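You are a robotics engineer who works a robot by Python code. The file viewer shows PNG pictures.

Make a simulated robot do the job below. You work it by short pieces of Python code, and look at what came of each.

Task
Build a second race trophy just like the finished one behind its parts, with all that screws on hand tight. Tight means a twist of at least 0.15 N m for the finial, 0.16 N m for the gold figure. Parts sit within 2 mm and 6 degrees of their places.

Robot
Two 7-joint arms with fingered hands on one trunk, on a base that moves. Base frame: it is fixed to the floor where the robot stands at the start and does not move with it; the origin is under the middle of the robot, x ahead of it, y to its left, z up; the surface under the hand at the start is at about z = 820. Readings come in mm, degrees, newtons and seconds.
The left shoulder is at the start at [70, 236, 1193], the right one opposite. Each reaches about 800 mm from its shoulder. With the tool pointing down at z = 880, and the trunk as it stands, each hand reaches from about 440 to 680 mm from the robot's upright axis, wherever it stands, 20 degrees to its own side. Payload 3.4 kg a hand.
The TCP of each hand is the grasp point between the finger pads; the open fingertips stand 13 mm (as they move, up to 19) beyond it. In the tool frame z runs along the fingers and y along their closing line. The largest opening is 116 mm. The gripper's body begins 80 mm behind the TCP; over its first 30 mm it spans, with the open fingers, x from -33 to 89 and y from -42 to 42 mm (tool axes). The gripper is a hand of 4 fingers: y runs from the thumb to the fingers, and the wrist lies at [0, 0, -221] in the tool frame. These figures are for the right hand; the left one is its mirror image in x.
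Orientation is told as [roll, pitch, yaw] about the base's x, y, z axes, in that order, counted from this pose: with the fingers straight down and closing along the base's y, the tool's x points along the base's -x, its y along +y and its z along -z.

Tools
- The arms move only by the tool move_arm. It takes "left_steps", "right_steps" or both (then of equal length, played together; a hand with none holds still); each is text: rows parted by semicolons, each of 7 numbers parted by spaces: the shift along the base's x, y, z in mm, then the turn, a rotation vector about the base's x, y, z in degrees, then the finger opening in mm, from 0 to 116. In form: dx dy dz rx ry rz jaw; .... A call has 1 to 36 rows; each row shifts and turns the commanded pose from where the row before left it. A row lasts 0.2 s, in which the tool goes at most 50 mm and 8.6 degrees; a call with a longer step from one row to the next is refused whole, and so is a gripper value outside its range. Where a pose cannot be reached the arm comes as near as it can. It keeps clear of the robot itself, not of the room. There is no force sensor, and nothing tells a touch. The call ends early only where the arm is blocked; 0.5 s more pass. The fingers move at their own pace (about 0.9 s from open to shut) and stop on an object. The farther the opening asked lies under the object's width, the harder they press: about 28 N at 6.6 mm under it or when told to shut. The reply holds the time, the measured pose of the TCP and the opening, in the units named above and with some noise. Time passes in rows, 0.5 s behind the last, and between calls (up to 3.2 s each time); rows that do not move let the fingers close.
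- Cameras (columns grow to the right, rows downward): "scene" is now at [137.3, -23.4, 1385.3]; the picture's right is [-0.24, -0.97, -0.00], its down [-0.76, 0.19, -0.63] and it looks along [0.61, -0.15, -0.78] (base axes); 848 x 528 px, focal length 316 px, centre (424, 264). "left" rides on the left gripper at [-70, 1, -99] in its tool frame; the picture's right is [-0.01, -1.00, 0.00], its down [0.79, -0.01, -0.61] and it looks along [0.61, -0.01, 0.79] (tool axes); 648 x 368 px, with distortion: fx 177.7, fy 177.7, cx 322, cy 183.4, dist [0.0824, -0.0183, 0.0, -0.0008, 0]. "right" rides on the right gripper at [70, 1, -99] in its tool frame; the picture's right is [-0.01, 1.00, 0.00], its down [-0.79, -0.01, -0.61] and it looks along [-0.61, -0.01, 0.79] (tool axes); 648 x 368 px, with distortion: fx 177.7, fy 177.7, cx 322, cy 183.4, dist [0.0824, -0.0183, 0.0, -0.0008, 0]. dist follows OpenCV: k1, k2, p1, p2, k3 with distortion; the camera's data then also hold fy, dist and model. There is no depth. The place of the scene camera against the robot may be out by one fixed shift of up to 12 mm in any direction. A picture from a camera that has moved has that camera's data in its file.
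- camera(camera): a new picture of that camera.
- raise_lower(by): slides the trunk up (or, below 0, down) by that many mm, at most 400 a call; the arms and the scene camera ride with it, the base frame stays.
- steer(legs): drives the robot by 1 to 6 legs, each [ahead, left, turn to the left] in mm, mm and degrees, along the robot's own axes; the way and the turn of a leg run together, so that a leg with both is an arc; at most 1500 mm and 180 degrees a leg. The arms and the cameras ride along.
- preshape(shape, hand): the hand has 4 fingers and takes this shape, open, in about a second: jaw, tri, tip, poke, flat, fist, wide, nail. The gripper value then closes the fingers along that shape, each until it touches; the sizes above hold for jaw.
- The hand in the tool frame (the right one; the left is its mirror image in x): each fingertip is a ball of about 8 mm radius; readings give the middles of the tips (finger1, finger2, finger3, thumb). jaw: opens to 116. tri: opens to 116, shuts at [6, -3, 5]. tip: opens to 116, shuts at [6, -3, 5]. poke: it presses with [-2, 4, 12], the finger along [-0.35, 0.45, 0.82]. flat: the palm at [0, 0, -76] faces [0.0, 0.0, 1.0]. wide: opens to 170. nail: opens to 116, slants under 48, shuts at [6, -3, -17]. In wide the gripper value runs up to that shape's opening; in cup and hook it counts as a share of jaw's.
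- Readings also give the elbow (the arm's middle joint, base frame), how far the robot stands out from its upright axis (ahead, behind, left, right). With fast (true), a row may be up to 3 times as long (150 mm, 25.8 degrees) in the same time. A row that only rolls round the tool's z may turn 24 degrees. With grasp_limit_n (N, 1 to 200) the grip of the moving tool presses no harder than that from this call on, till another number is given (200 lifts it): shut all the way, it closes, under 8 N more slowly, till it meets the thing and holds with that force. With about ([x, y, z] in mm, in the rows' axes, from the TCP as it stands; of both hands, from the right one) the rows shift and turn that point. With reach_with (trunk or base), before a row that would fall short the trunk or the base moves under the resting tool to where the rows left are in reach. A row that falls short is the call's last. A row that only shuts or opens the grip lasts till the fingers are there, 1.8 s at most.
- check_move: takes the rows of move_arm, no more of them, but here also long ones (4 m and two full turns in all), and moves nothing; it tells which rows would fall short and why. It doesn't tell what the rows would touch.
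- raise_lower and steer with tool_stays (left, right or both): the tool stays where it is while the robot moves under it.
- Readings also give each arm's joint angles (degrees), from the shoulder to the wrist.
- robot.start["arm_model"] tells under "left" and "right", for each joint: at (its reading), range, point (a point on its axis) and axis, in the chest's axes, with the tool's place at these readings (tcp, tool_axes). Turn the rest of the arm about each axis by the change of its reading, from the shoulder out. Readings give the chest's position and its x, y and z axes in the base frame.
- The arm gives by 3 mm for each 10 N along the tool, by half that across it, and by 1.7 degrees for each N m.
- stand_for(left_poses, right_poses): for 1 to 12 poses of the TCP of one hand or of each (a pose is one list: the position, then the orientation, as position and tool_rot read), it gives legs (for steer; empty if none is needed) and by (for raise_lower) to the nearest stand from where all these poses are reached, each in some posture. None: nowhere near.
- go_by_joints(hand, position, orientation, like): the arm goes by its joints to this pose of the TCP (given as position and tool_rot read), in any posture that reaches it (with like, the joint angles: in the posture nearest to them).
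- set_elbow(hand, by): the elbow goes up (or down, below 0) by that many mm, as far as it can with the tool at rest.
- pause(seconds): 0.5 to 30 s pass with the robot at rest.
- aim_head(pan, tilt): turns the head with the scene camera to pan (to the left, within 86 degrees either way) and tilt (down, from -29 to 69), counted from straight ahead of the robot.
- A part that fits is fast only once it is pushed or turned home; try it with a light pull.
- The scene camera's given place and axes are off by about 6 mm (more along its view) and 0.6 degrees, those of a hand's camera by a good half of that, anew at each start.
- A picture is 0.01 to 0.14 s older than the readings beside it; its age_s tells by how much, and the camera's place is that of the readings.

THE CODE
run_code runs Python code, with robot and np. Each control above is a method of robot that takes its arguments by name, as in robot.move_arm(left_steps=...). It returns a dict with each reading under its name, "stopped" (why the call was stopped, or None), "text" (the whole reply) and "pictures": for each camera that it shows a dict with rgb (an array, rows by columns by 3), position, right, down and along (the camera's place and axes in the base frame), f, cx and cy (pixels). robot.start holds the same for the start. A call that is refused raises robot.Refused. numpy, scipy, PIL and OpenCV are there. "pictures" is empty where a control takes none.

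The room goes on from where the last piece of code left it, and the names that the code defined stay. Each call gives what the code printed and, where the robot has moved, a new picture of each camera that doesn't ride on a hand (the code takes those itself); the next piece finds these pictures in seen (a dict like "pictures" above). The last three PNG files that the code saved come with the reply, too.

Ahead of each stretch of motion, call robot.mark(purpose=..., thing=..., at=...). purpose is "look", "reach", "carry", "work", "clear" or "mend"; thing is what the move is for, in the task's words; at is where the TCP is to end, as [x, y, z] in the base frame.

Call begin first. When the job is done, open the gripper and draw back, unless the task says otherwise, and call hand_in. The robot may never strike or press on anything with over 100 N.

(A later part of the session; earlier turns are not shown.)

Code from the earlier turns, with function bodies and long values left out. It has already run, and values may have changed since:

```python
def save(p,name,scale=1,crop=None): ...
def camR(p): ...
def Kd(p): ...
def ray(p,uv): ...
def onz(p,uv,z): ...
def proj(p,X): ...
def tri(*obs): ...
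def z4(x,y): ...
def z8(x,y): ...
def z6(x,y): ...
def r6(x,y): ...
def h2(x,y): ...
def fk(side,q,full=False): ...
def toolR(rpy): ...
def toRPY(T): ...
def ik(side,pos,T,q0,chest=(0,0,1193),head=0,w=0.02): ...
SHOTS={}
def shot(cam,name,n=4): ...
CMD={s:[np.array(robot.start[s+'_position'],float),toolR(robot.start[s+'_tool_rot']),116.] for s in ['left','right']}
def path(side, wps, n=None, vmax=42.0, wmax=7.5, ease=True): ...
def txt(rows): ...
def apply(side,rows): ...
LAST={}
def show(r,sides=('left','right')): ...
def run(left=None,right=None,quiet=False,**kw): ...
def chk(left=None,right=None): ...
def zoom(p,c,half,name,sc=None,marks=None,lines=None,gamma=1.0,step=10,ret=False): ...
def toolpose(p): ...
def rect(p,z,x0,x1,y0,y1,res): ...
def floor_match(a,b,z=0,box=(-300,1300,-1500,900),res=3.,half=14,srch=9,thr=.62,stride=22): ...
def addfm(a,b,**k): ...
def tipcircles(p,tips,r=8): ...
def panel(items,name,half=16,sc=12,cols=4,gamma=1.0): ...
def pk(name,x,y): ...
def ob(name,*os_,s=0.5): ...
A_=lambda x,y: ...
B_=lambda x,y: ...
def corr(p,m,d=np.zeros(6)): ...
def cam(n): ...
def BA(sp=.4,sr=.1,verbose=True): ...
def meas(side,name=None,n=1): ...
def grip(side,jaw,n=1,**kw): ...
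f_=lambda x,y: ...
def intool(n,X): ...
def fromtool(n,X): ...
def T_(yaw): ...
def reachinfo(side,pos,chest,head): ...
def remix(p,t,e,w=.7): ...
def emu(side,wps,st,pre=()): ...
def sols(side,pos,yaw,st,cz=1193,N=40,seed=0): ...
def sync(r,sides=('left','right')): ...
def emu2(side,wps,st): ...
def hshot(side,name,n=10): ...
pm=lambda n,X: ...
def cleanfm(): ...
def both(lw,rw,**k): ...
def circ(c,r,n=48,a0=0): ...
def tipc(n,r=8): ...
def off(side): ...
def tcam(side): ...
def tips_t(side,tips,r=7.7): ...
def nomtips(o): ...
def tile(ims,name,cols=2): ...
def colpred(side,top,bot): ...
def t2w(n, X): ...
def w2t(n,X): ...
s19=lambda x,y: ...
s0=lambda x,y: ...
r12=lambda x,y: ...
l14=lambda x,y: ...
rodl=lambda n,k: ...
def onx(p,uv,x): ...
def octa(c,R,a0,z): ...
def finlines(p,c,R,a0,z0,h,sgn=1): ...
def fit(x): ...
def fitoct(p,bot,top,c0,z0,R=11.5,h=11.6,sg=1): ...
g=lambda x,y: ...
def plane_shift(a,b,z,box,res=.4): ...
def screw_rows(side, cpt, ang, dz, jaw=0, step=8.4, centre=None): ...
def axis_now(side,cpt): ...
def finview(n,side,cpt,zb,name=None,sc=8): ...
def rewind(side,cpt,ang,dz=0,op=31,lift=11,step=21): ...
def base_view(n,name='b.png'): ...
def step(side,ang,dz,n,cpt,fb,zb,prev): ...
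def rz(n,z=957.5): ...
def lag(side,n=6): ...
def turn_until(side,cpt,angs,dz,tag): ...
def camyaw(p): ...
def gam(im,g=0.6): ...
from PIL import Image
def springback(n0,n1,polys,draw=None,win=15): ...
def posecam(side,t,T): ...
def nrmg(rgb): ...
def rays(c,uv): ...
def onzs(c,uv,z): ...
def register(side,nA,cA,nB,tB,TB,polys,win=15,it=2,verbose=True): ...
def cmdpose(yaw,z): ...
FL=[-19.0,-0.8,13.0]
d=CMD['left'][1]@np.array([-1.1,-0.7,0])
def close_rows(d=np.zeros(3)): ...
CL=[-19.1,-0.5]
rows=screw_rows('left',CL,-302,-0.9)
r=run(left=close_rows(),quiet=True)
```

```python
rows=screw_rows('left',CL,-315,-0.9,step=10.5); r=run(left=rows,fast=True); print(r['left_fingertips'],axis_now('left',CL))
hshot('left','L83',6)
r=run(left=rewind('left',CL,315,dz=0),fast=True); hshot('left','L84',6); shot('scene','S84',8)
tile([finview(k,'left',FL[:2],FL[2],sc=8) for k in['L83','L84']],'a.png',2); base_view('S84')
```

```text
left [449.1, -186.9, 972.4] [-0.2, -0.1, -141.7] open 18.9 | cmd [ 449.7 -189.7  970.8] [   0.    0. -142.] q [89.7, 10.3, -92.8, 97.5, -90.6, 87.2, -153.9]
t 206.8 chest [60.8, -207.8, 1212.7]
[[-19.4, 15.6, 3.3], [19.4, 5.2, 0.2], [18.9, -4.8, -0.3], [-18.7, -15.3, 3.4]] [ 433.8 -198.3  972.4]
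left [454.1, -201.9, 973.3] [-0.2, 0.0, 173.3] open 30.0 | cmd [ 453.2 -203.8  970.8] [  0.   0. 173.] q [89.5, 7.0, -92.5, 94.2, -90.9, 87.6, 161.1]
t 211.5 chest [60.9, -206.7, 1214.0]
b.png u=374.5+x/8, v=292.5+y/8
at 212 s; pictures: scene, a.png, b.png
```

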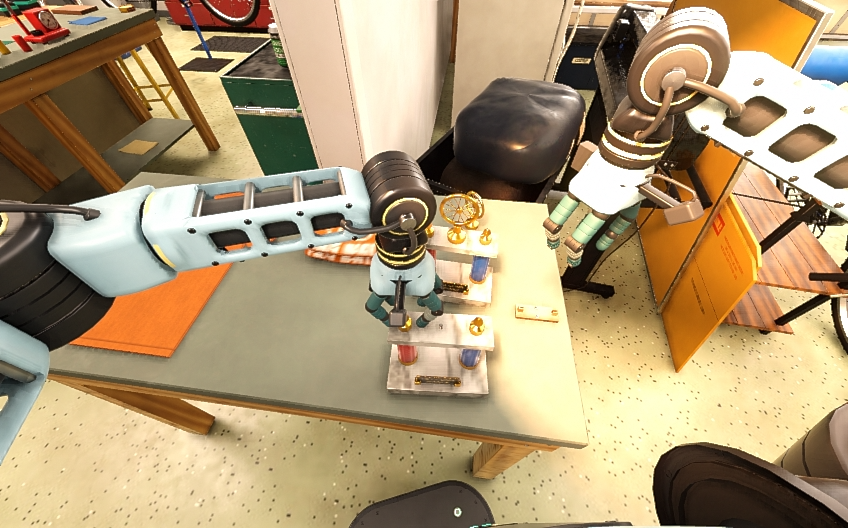

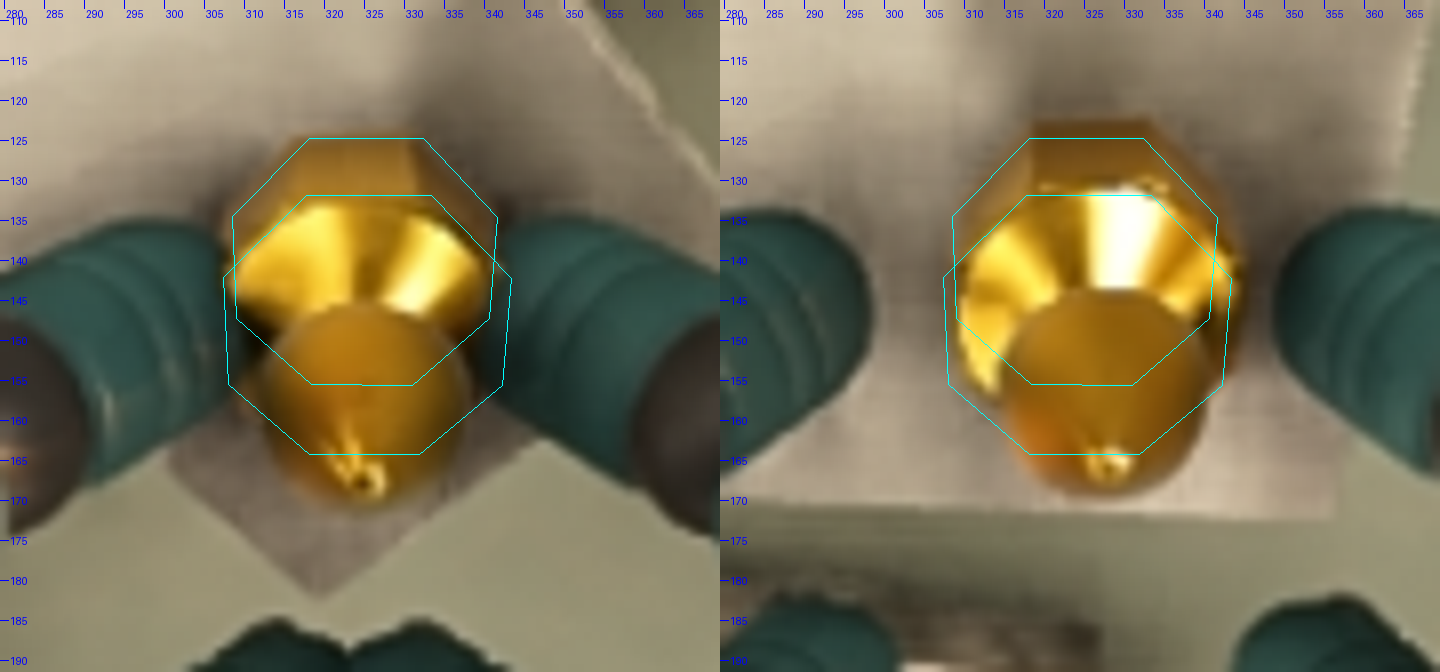

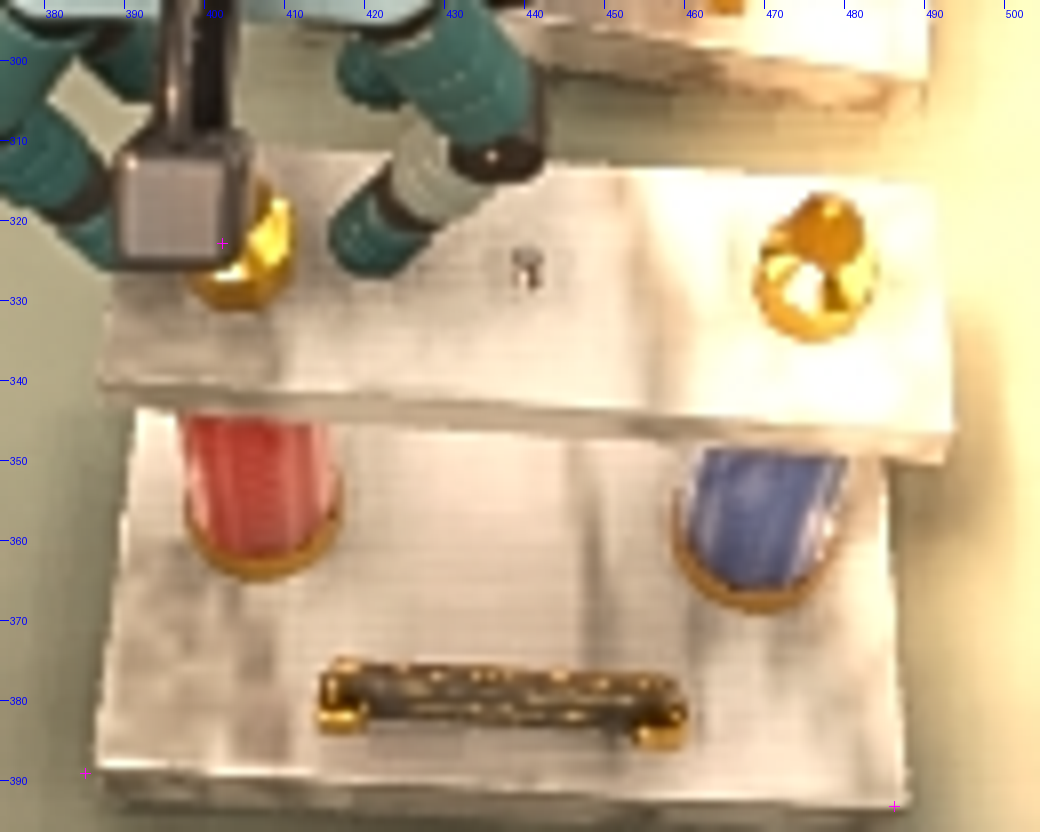

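```python
d=CMD['left'][1]@np.array([-0.5,-0.7,0.5])
r=run(left=close_rows(d),quiet=True,grasp_limit_n=22); print(r['left_fingertips']); LAST.update({k:v for k,v in r.items() if k!='pictures'})
hshot('left','L85',6)
def turn_until(side,cpt,angs,dz,tag,tol=1.2):
    t0=np.array(LAST[side+'_fingertips']); names=[]; pr=[0,3]
    for i,a in enumerate(angs):
        r=run(**{side:screw_rows(side,cpt,a,dz*abs(a)/360)}); t=np.array(r[side+'_fingertips'])
        lg=(r[side+'_tool_rot'][2]-toRPY(CMD[side][1])[2]+180)%360-180
        nm=side[0].upper()+tag+'abcdefg'[i]; hshot(side,nm,6); names.append(nm); CP_[nm]=[CMD[side][0].copy(),CMD[side][1].copy()]
        dx=(t[0,0]-t[3,0])-(t0[0,0]-t0[3,0])
        print('  lag %.2f'%lg,'dx %.2f'%dx,t.tolist(),axis_now(side,cpt))
        if r.get('stopped') or lg>0.55 or abs(dx)>tol: break
    return names
CP_={}
names=turn_until('left',CL,[-150,-83,-82],-1.0,'86',tol=1.6)
shot('scene','S86',8)
tile([finview(k,'left',FL[:2],FL[2],sc=6) for k in['L85']+names],'a.png',2); base_view('S86')
```

```text
[[-19.9, 15.1, 3.0], [19.3, 5.8, -0.2], [19.9, -4.6, -1.2], [-18.6, -15.6, 2.7]]
left [415.9, -205.7, 972.4] [0.1, -0.4, 23.2] open 18.6 | cmd [ 416.1 -207.3  969.8] [ 0.  0. 23.] q [89.9, 8.5, -93.2, 103.0, -91.3, 86.9, 18.3]
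t 216.8 chest [62.4, -207.9, 1213.4]
  lag 0.20 dx 0.00 [[-19.9, 15.1, 3.0], [19.3, 5.8, -0.2], [19.9, -4.6, -1.2], [-18.6, -15.6, 2.7]] [ 433.7 -198.6  972.5]
left [424.9, -181.2, 973.7] [-0.2, 0.1, -59.8] open 18.4 | cmd [ 424.8 -183.5  969.6] [  0.   0. -60.] q [90.0, 12.7, -93.2, 104.4, -90.8, 86.9, -67.6]
t 219.4 chest [62.4, -208.7, 1212.8]
  lag 0.20 dx -0.50 [[-19.0, 14.8, 4.3], [19.3, 5.8, -0.2], [19.9, -4.6, -1.2], [-17.2, -16.0, 2.4]] [ 434.1 -198.   973.7]
left [448.7, -186.6, 971.5] [-0.1, -0.3, -141.6] open 18.2 | cmd [ 449.2 -188.9  969.4] [   0.    0. -142.] q [89.7, 10.6, -93.0, 98.0, -90.6, 86.9, -153.7]
t 222.0 chest [62.4, -209.0, 1212.9]
  lag 0.40 dx -0.50 [[-19.0, 14.8, 4.3], [19.3, 5.8, -0.2], [19.9, -4.6, -1.2], [-17.2, -16.0, 2.4]] [ 433.4 -198.1  971.6]
b.png u=374.5+x/8, v=292.5+y/8
at 222 s; pictures: scene, a.png, b.png
```

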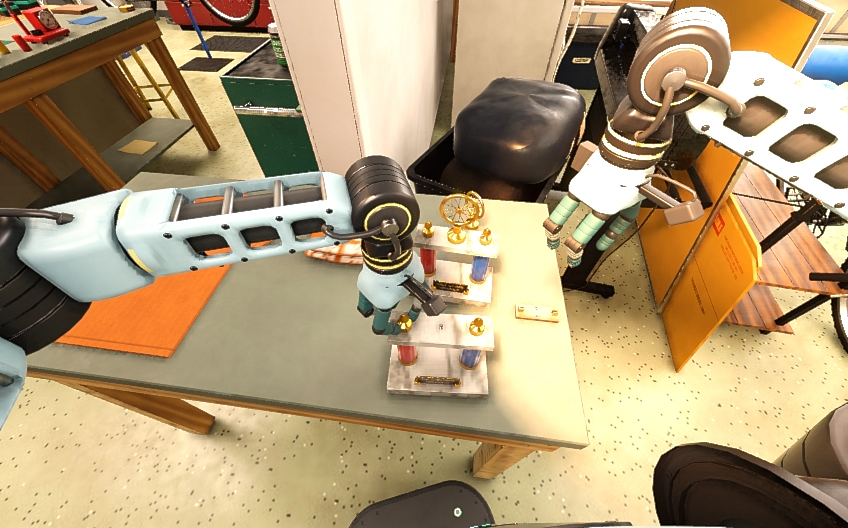

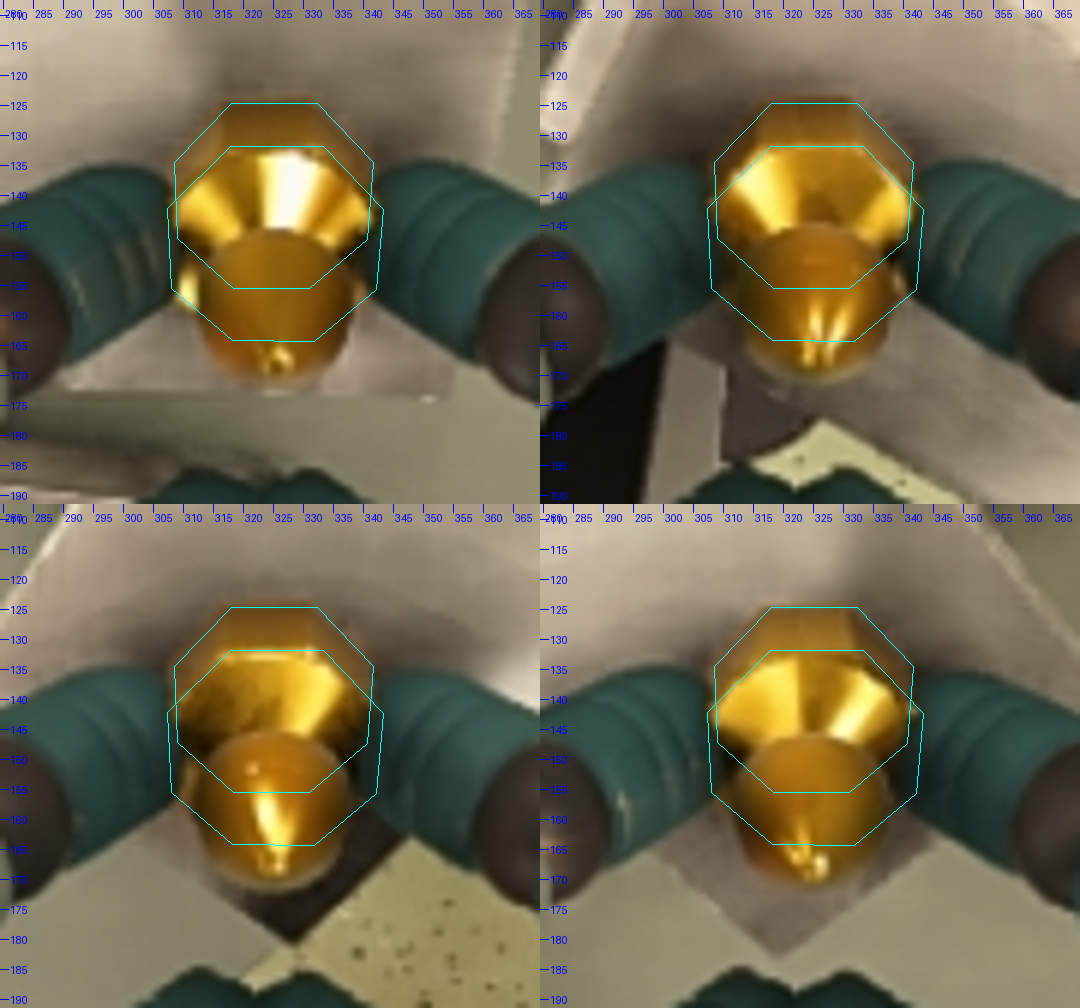

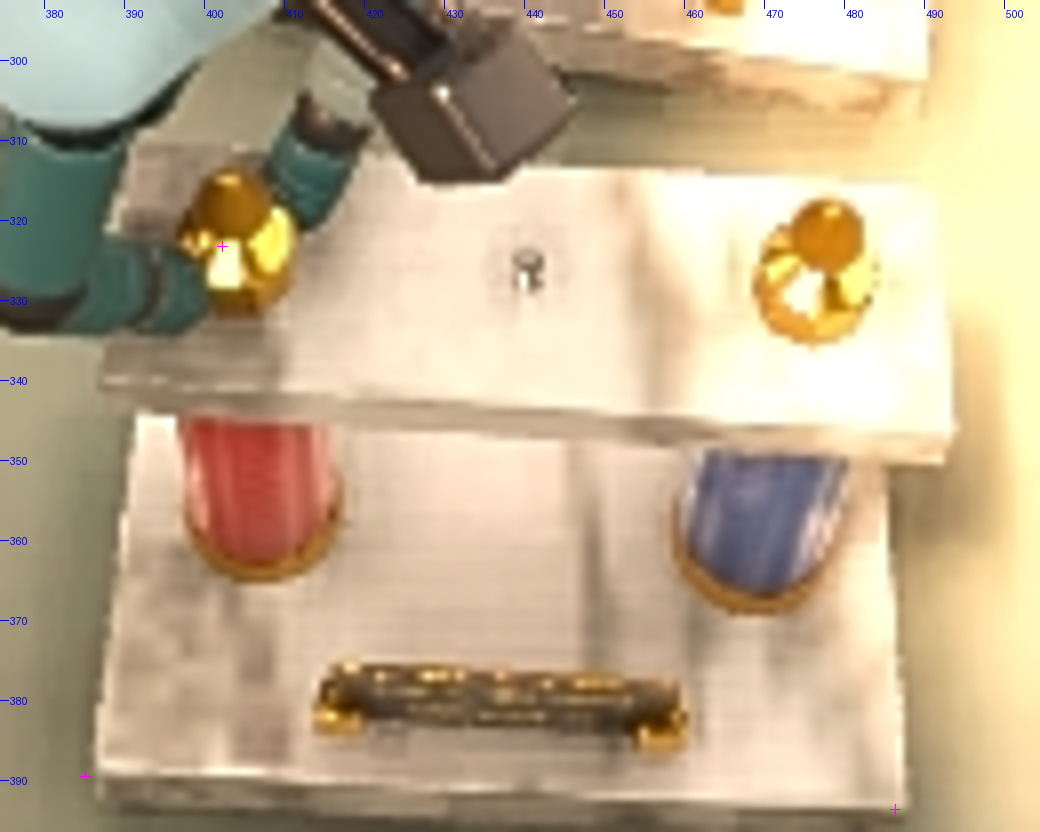

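```python
r=run(left=rewind('left',CL,315,dz=0),fast=True); hshot('left','L87',8); CP_['L87']=[CMD['left'][0].copy(),CMD['left'][1].copy()]
r=run(left=close_rows(),quiet=True,grasp_limit_n=24); print(r['left_fingertips']); LAST.update({k:v for k,v in r.items() if k!='pictures'})
hshot('left','L88',6)
names=turn_until('left',CL,[-70,-55,-55],-0.7,'89',tol=1.6)
shot('scene','S89',8)
tile([finview(k,'left',FL[:2],FL[2],sc=6) for k in['L87','L88']+names],'a.png',3); base_view('S89')
```

```text
left [452.9, -201.1, 971.8] [-0.2, -0.1, 173.4] open 31.7 | cmd [ 452.8 -203.1  969.4] [  0.   0. 173.] q [95.5, 6.8, -97.9, 94.7, -85.1, 82.5, 161.1]
t 226.8 chest [60.5, -208.1, 1209.7]
[[-18.9, 15.3, 3.1], [18.8, 4.9, -0.5], [19.2, -5.4, -0.1], [-18.6, -15.5, 3.2]]
left [437.8, -216.1, 972.0] [0.2, 0.1, 103.5] open 19.5 | cmd [ 437.7 -219.   969.2] [  0.   0. 103.] q [93.9, 5.0, -96.2, 95.8, -86.7, 83.5, 94.4]
t 230.6 chest [61.0, -207.7, 1210.8]
  lag 0.50 dx 0.00 [[-18.9, 15.3, 3.1], [18.8, 4.9, -0.5], [19.2, -5.4, -0.1], [-18.6, -15.5, 3.2]] [ 433.8 -197.4  972. ]
left [420.4, -211.1, 972.2] [0.0, -0.2, 47.9] open 19.6 | cmd [ 420.7 -214.1  969.1] [ 0.  0. 48.] q [93.4, 6.6, -95.6, 100.8, -87.9, 84.3, 42.4]
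t 232.5 chest [61.5, -207.6, 1210.7]
  lag -0.10 dx -0.20 [[-18.9, 15.3, 3.1], [18.8, 4.9, -0.5], [19.2, -5.4, -0.1], [-18.4, -16.2, 2.6]] [ 433.6 -197.3  972.3]
left [414.6, -193.5, 971.3] [0.1, 0.2, -6.7] open 19.6 | cmd [ 415.  -197.4  969. ] [ 0.  0. -7.] q [92.7, 10.4, -95.2, 104.6, -88.6, 84.7, -12.4]
t 234.6 chest [61.2, -207.5, 1210.8]
  lag 0.30 dx -0.20 [[-18.9, 15.3, 3.1], [18.8, 4.9, -0.5], [19.2, -5.4, -0.1], [-18.4, -16.2, 2.6]] [ 433.5 -196.2  971.2]
b.png u=374.5+x/8, v=292.5+y/8
at 235 s; pictures: scene, a.png, b.png
```

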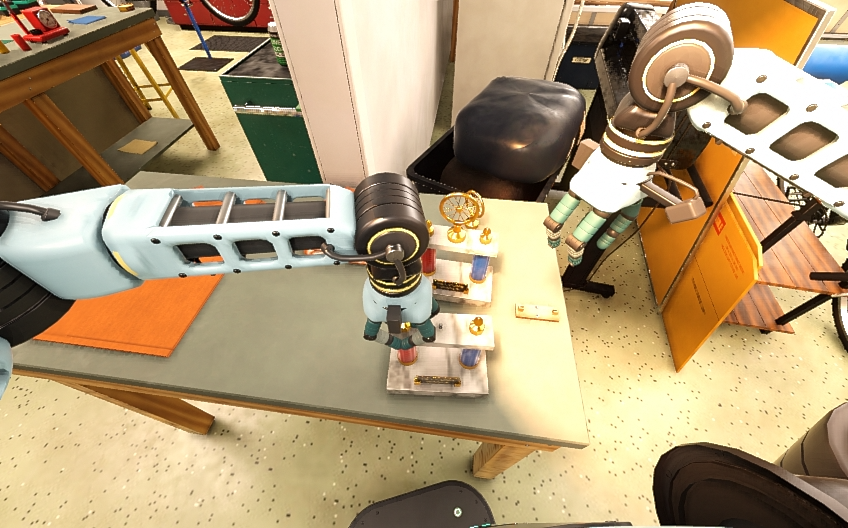

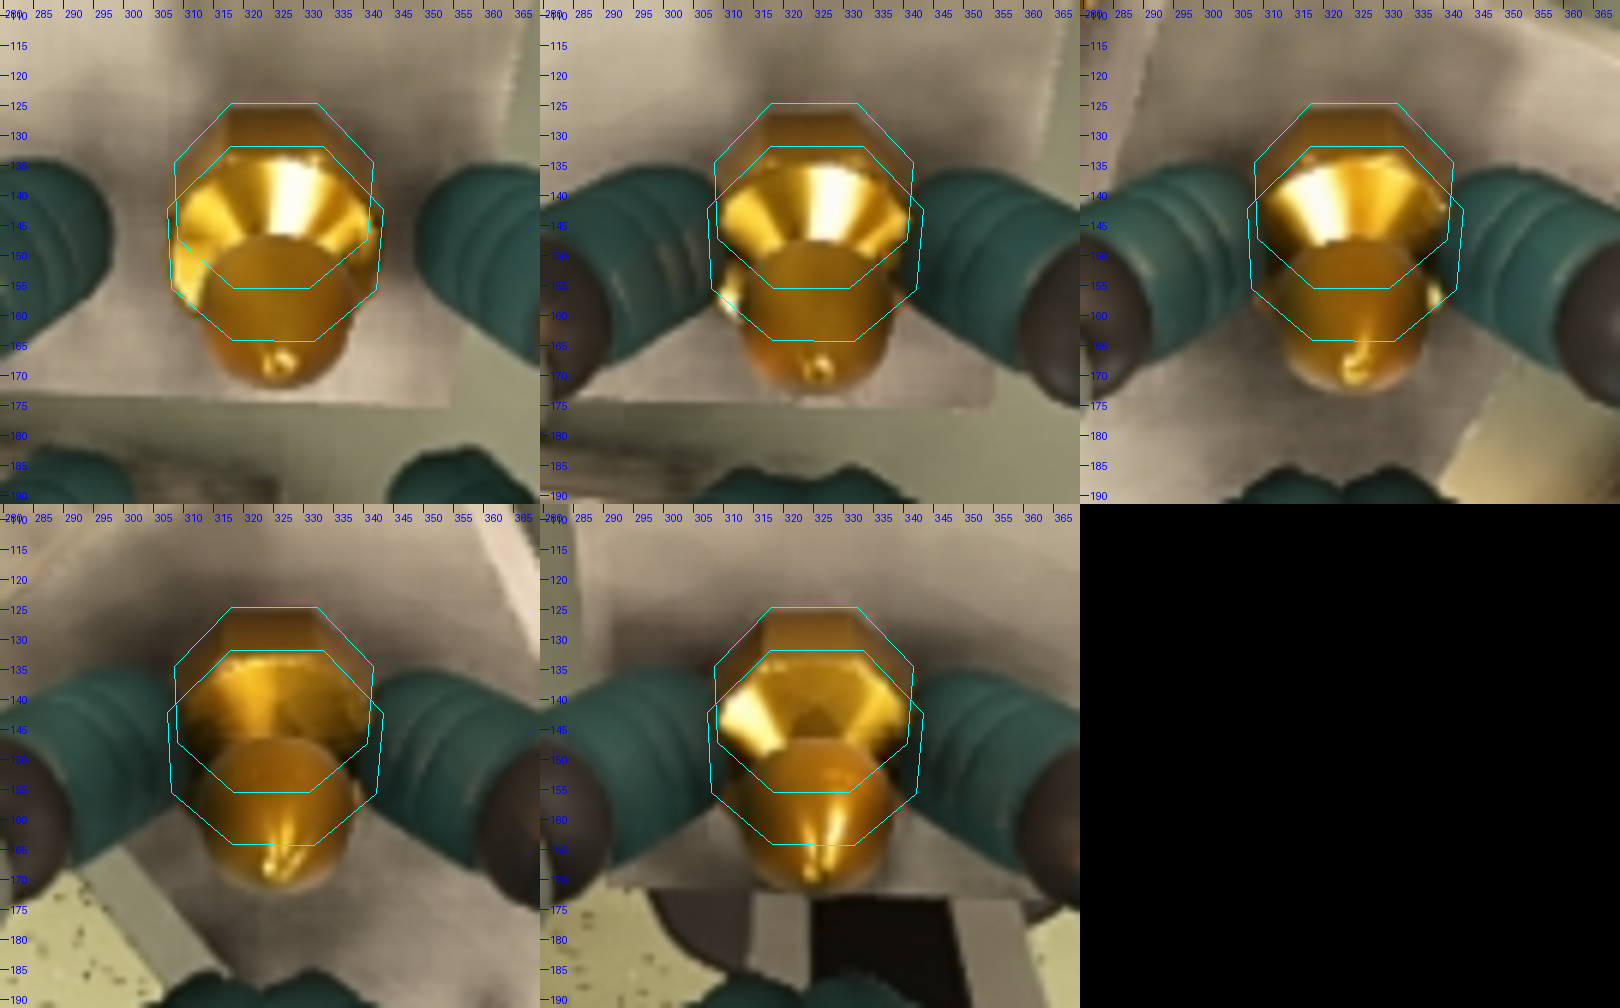

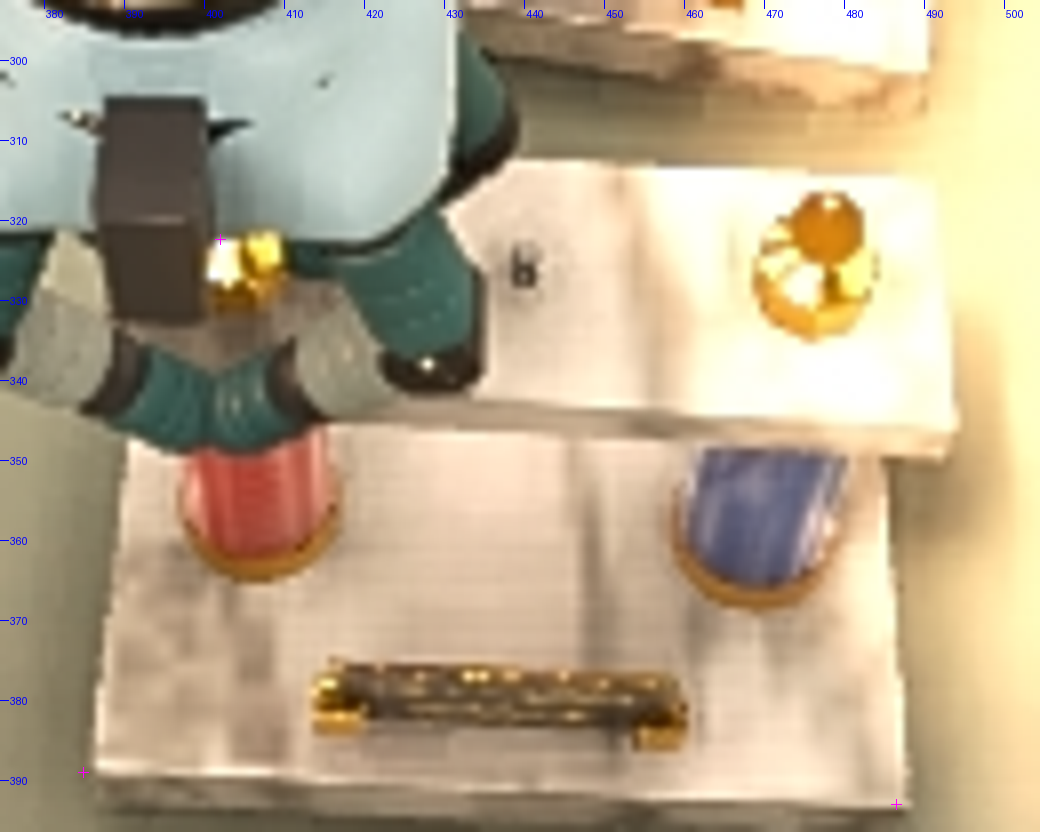

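```python
names=turn_until('left',CL,[-36,-34],-0.5,'90',tol=1.3)
shot('scene','S90',8)
tile([finview(k,'left',FL[:2],FL[2],sc=6) for k in['L89c']+names],'a.png',3); base_view('S90')
```

```text
left [419.6, -185.4, 972.0] [0.1, 0.2, -42.9] open 19.2 | cmd [ 420.3 -186.9  969. ] [  0.   0. -43.] q [93.3, 12.0, -96.4, 104.8, -88.4, 83.7, -49.8]
t 236.2 chest [60.8, -207.3, 1214.5]
  lag 0.10 dx 0.00 [[-18.9, 15.3, 3.1], [18.8, 4.9, -0.5], [19.2, -5.4, -0.1], [-18.4, -16.2, 2.6]] [ 433.3 -198.8  971.9]
left [430.7, -178.7, 971.7] [-0.4, 0.3, -76.6] open 19.3 | cmd [ 430.1 -181.5  968.9] [  0.   0. -77.] q [92.8, 12.6, -96.0, 103.2, -88.5, 84.4, -85.7]
t 237.7 chest [60.5, -207.5, 1214.4]
  lag 0.40 dx 2.20 [[-18.9, 15.3, 3.1], [18.8, 4.9, -0.5], [19.2, -5.4, -0.1], [-20.6, -15.6, 3.0]] [ 434.6 -197.4  971.6]
b.png u=374.5+x/8, v=292.5+y/8
at 238 s; pictures: scene, a.png, b.png
```

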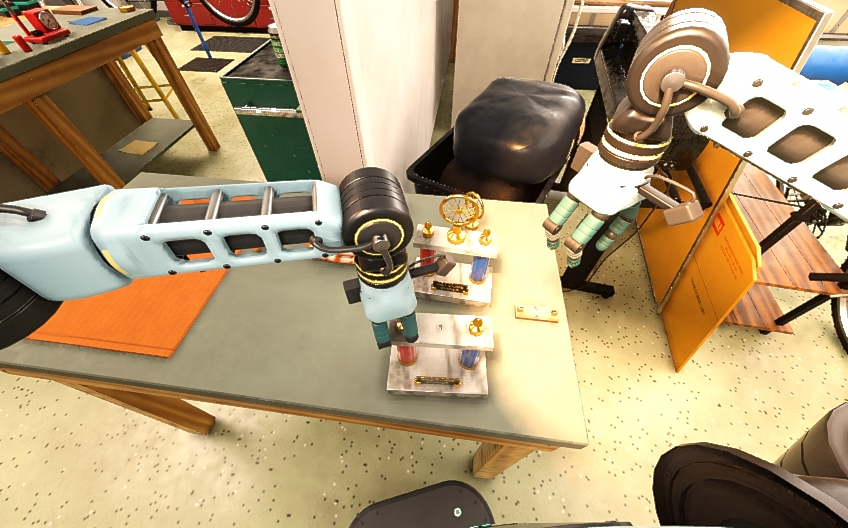

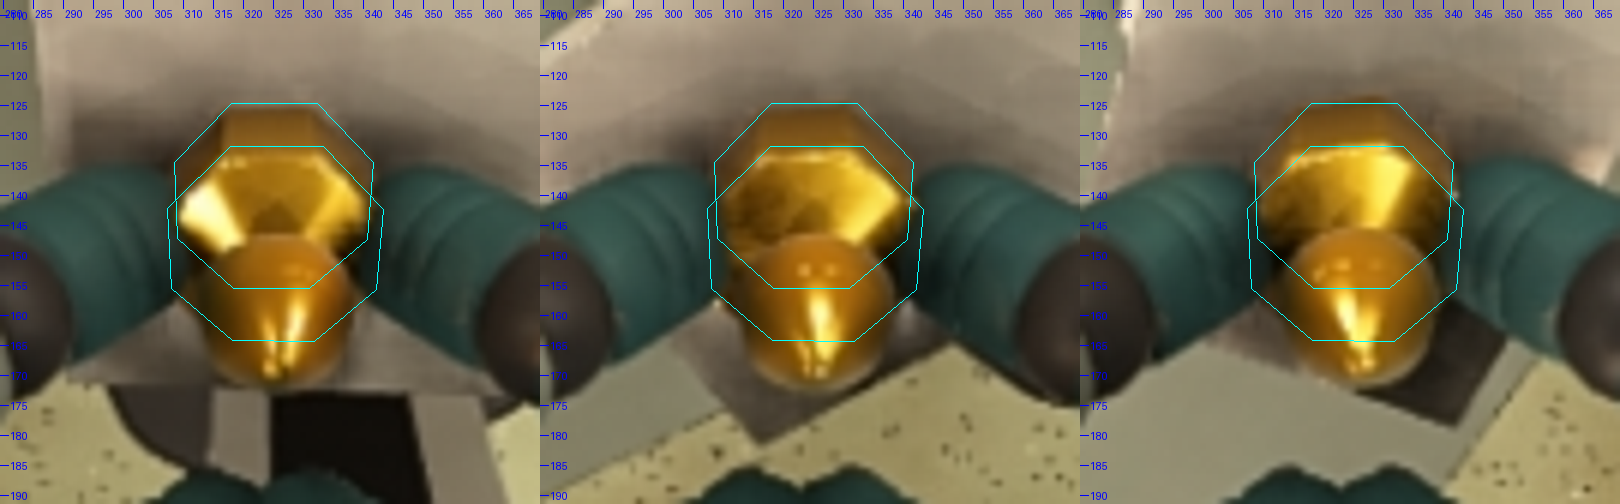

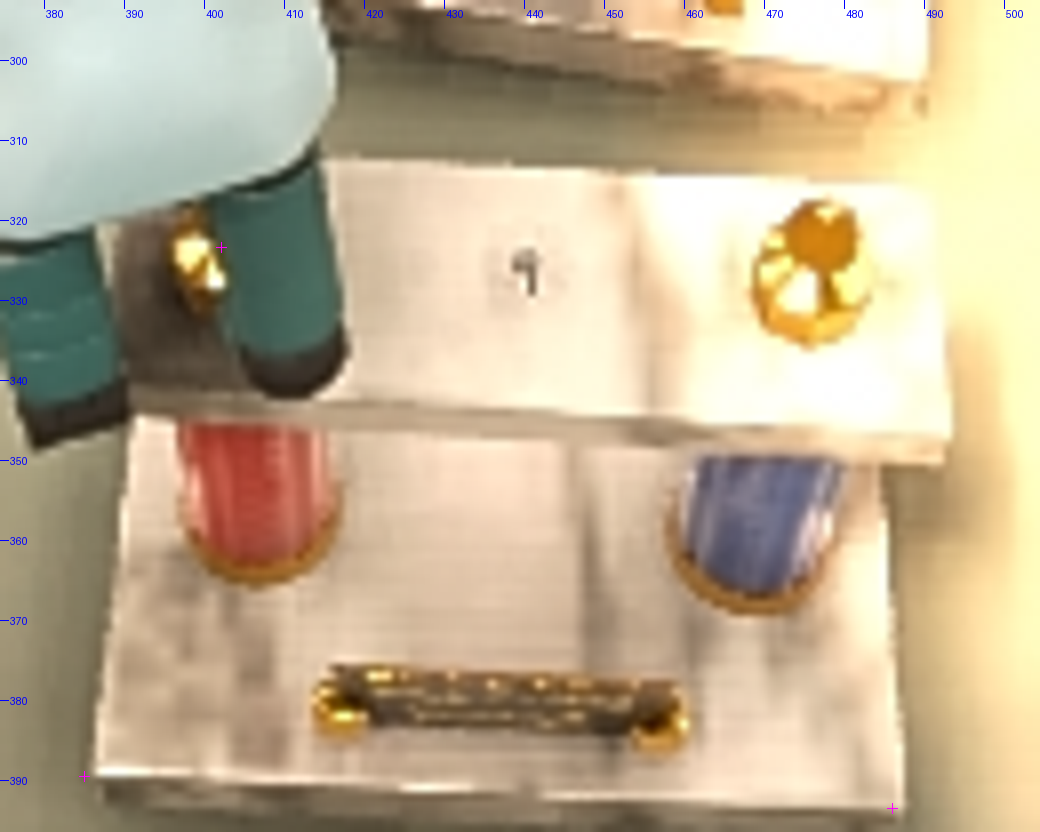

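```python
names=turn_until('left',CL,[-16],0,'91',tol=1.3)
shot('scene','S91',8)
tile([finview(k,'left',FL[:2],FL[2],sc=8) for k in['L90b']+names],'a.png',2); base_view('S91')
Image.fromarray(np.vstack([SHOTS['L86b']['rgb'],SHOTS['L91a']['rgb']])).resize((648*2,368*4),Image.BICUBIC).save('c.png')
```

```text
left [435.0, -178.4, 972.1] [0.0, 0.4, -92.3] open 19.4 | cmd [ 435.4 -181.2  968.9] [  0.   0. -93.] q [92.5, 12.4, -95.8, 102.2, -88.8, 84.5, -102.2]
t 238.8 chest [60.4, -207.2, 1214.4]
  lag 0.70 dx -1.80 [[-19.4, 13.5, 3.1], [18.8, 4.9, -0.5], [19.2, -5.4, -0.1], [-19.3, -15.7, 2.7]] [ 433.7 -197.5  972. ]
b.png u=374.5+x/8, v=292.5+y/8
at 239 s; pictures: scene, a.png, b.png, c.png
```

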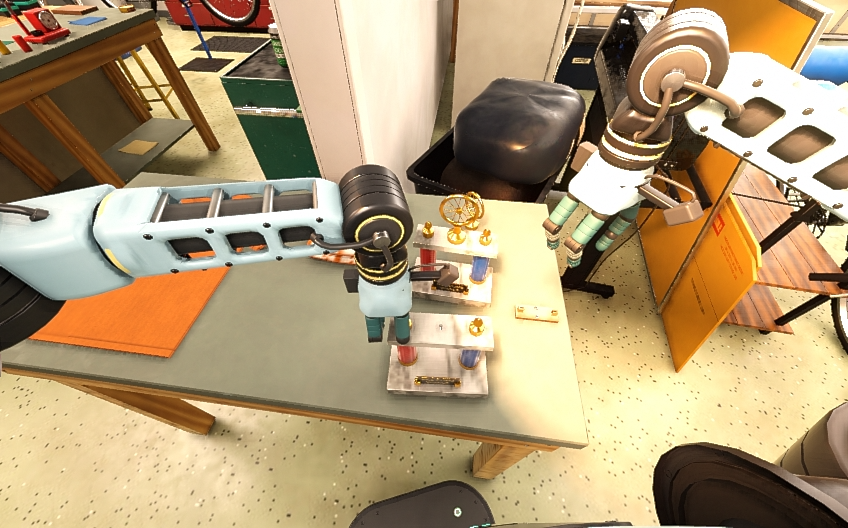

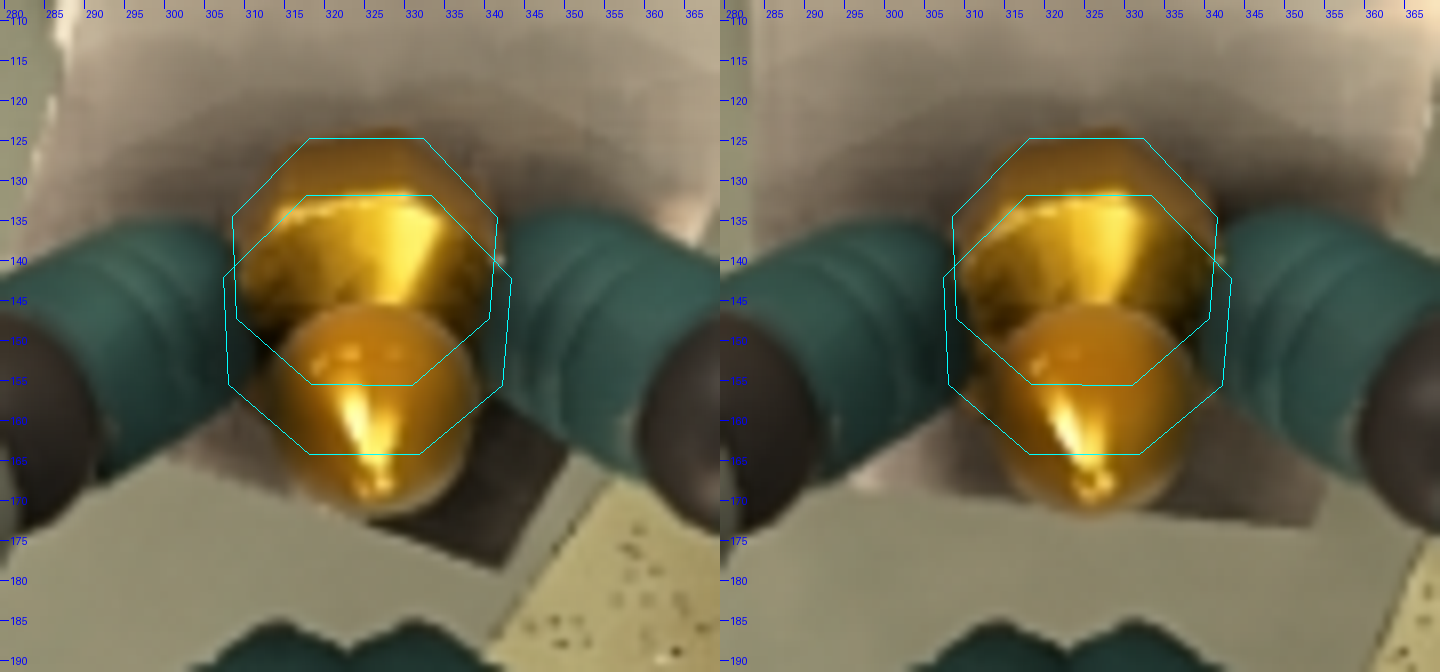

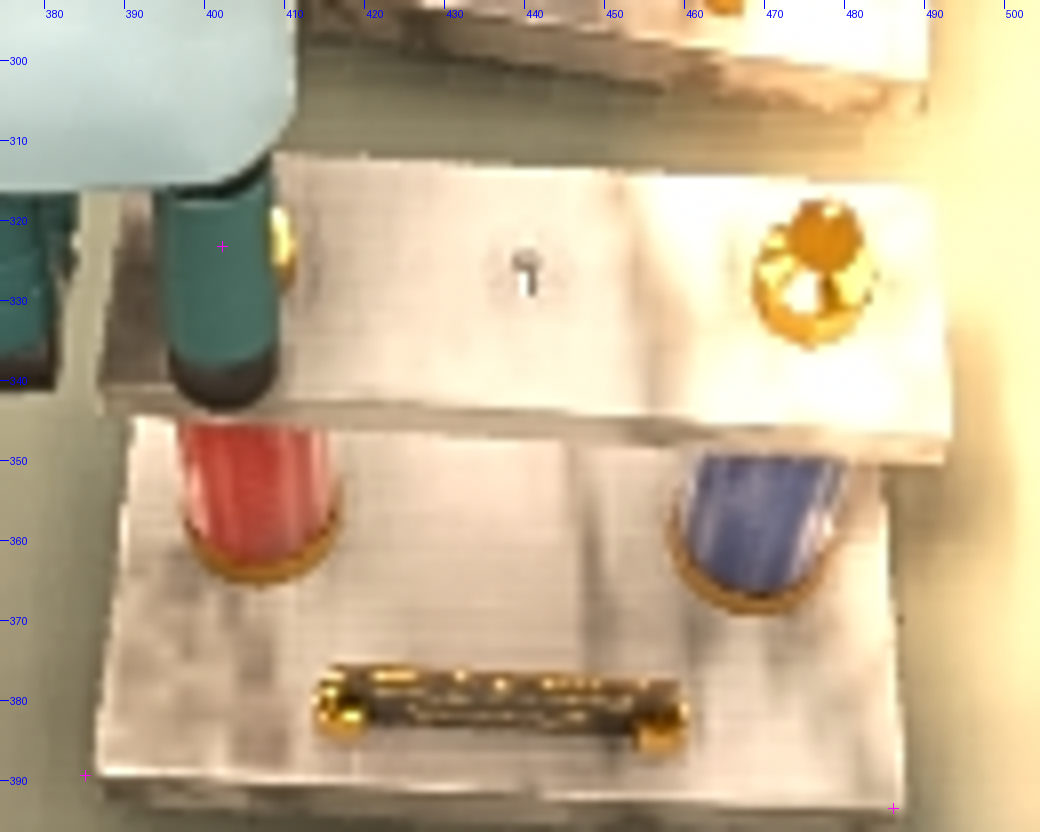

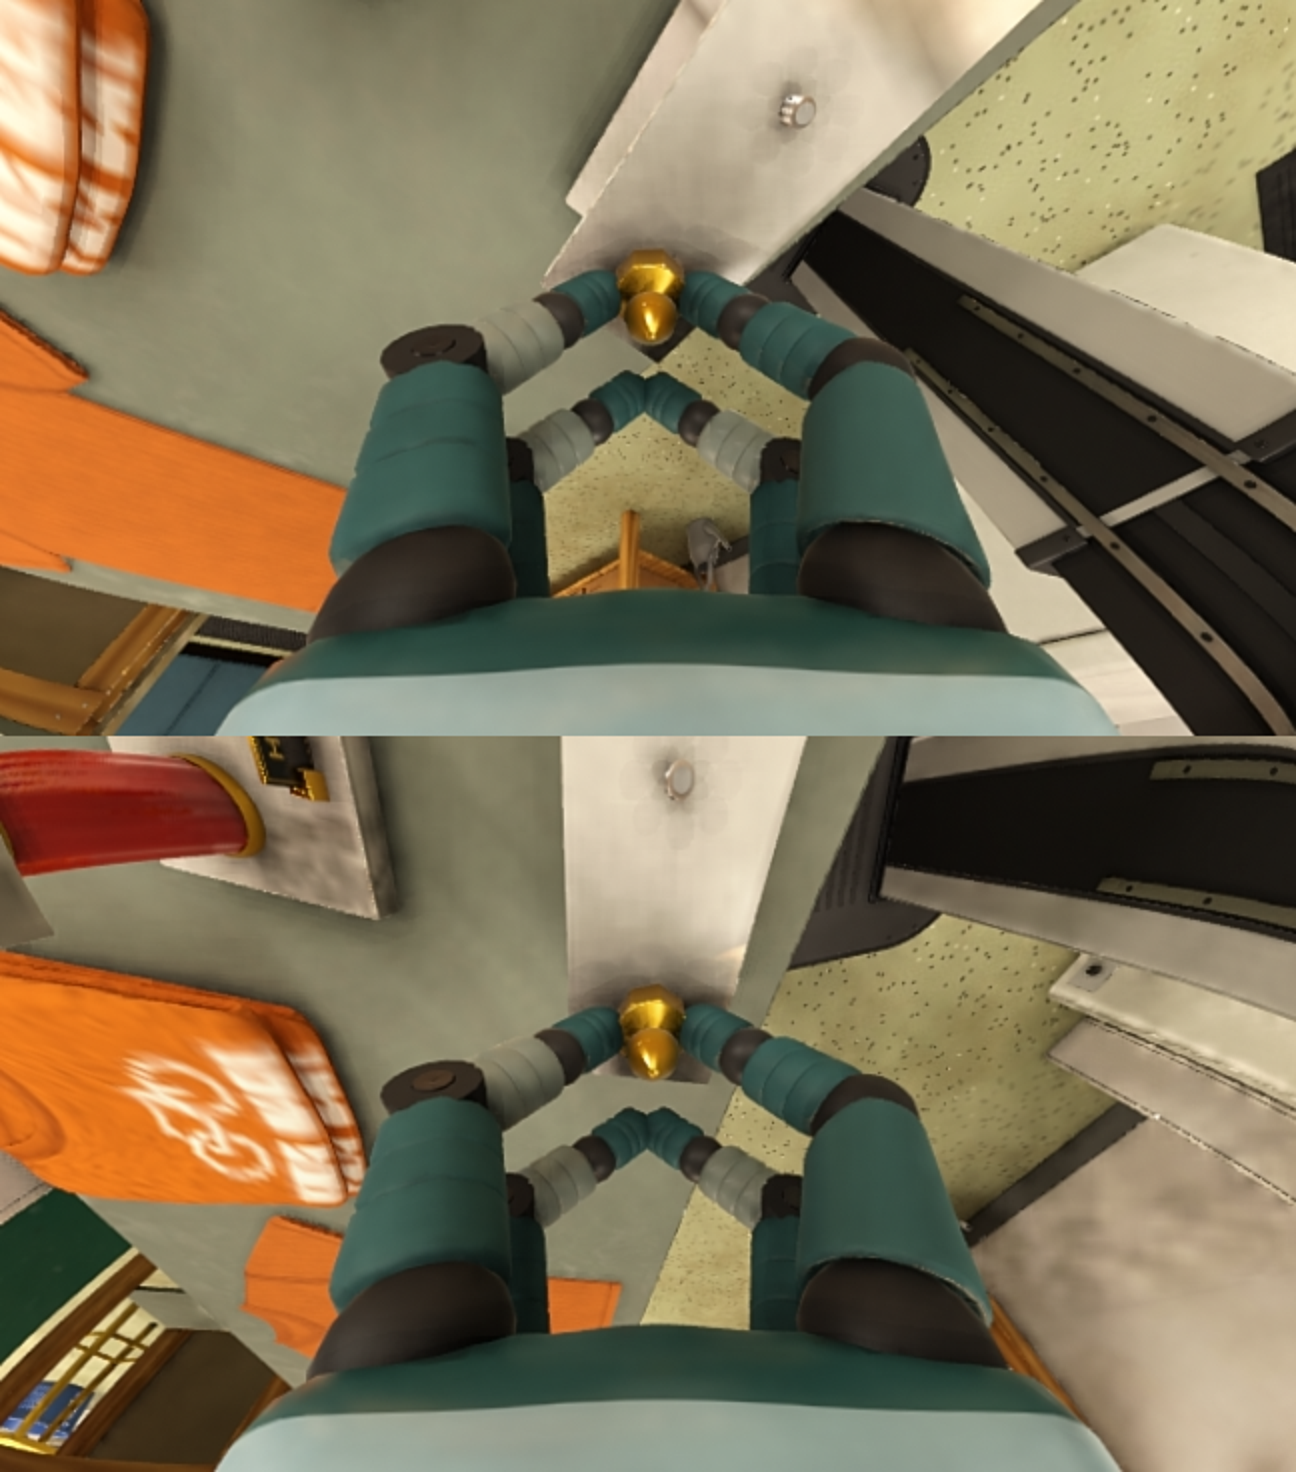

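```python
names=turn_until('left',CL,[-14],0,'92',tol=1.3)
shot('scene','S92',8)
tile([finview(k,'left',FL[:2],FL[2],sc=8) for k in['L91a']+names],'a.png',2); base_view('S92')
polysL=[([(400,125),(470,105),(520,115),(515,165),(545,190),(490,235),(465,165),(420,145)],0),([(55,150),(150,140),(175,215),(140,228),(60,215)],845),([(120,2),(185,2),(200,90),(130,70)],844)]
cL=posecam('left',CP_['L91a'][0]+[0,2.5,2],CP_['L91a'][1])
for k in ['L90a','L90b','L92a']:
    try: register('left','L91a',cL,k,CP_[k][0]+[0,2.5,2],CP_[k][1],polysL)
    except Exception as e: print(k,e)
```

```text
left [439.6, -181.1, 971.9] [-0.3, 0.3, -106.4] open 19.6 | cmd [ 439.9 -182.1  968.9] [   0.    0. -107.] q [92.3, 11.9, -95.5, 100.9, -88.8, 84.8, -117.1]
t 240.7 chest [61.0, -207.3, 1214.4]
  lag 0.60 dx 0.50 [[-18.9, 14.9, 3.4], [18.8, 4.9, -0.5], [19.2, -5.4, -0.1], [-19.3, -15.7, 2.7]] [ 433.7 -199.3  971.8]
b.png u=374.5+x/8, v=292.5+y/8
L90a operands could not be broadcast together with shapes (1,0) (3,) 
L90b n [0, 36, 5] shift [-0.56, 0.57, -0.69] turn [-0.073, -0.03, -0.35] sd [0.614, 0.076] rms 0.378
L92a n [61, 21, 15] shift [-0.25, -0.38, 0.1] turn [0.059, 0.033, -0.103] sd [0.179, 0.018] rms 0.214
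at 241 s; pictures: scene, a.png, b.png
```

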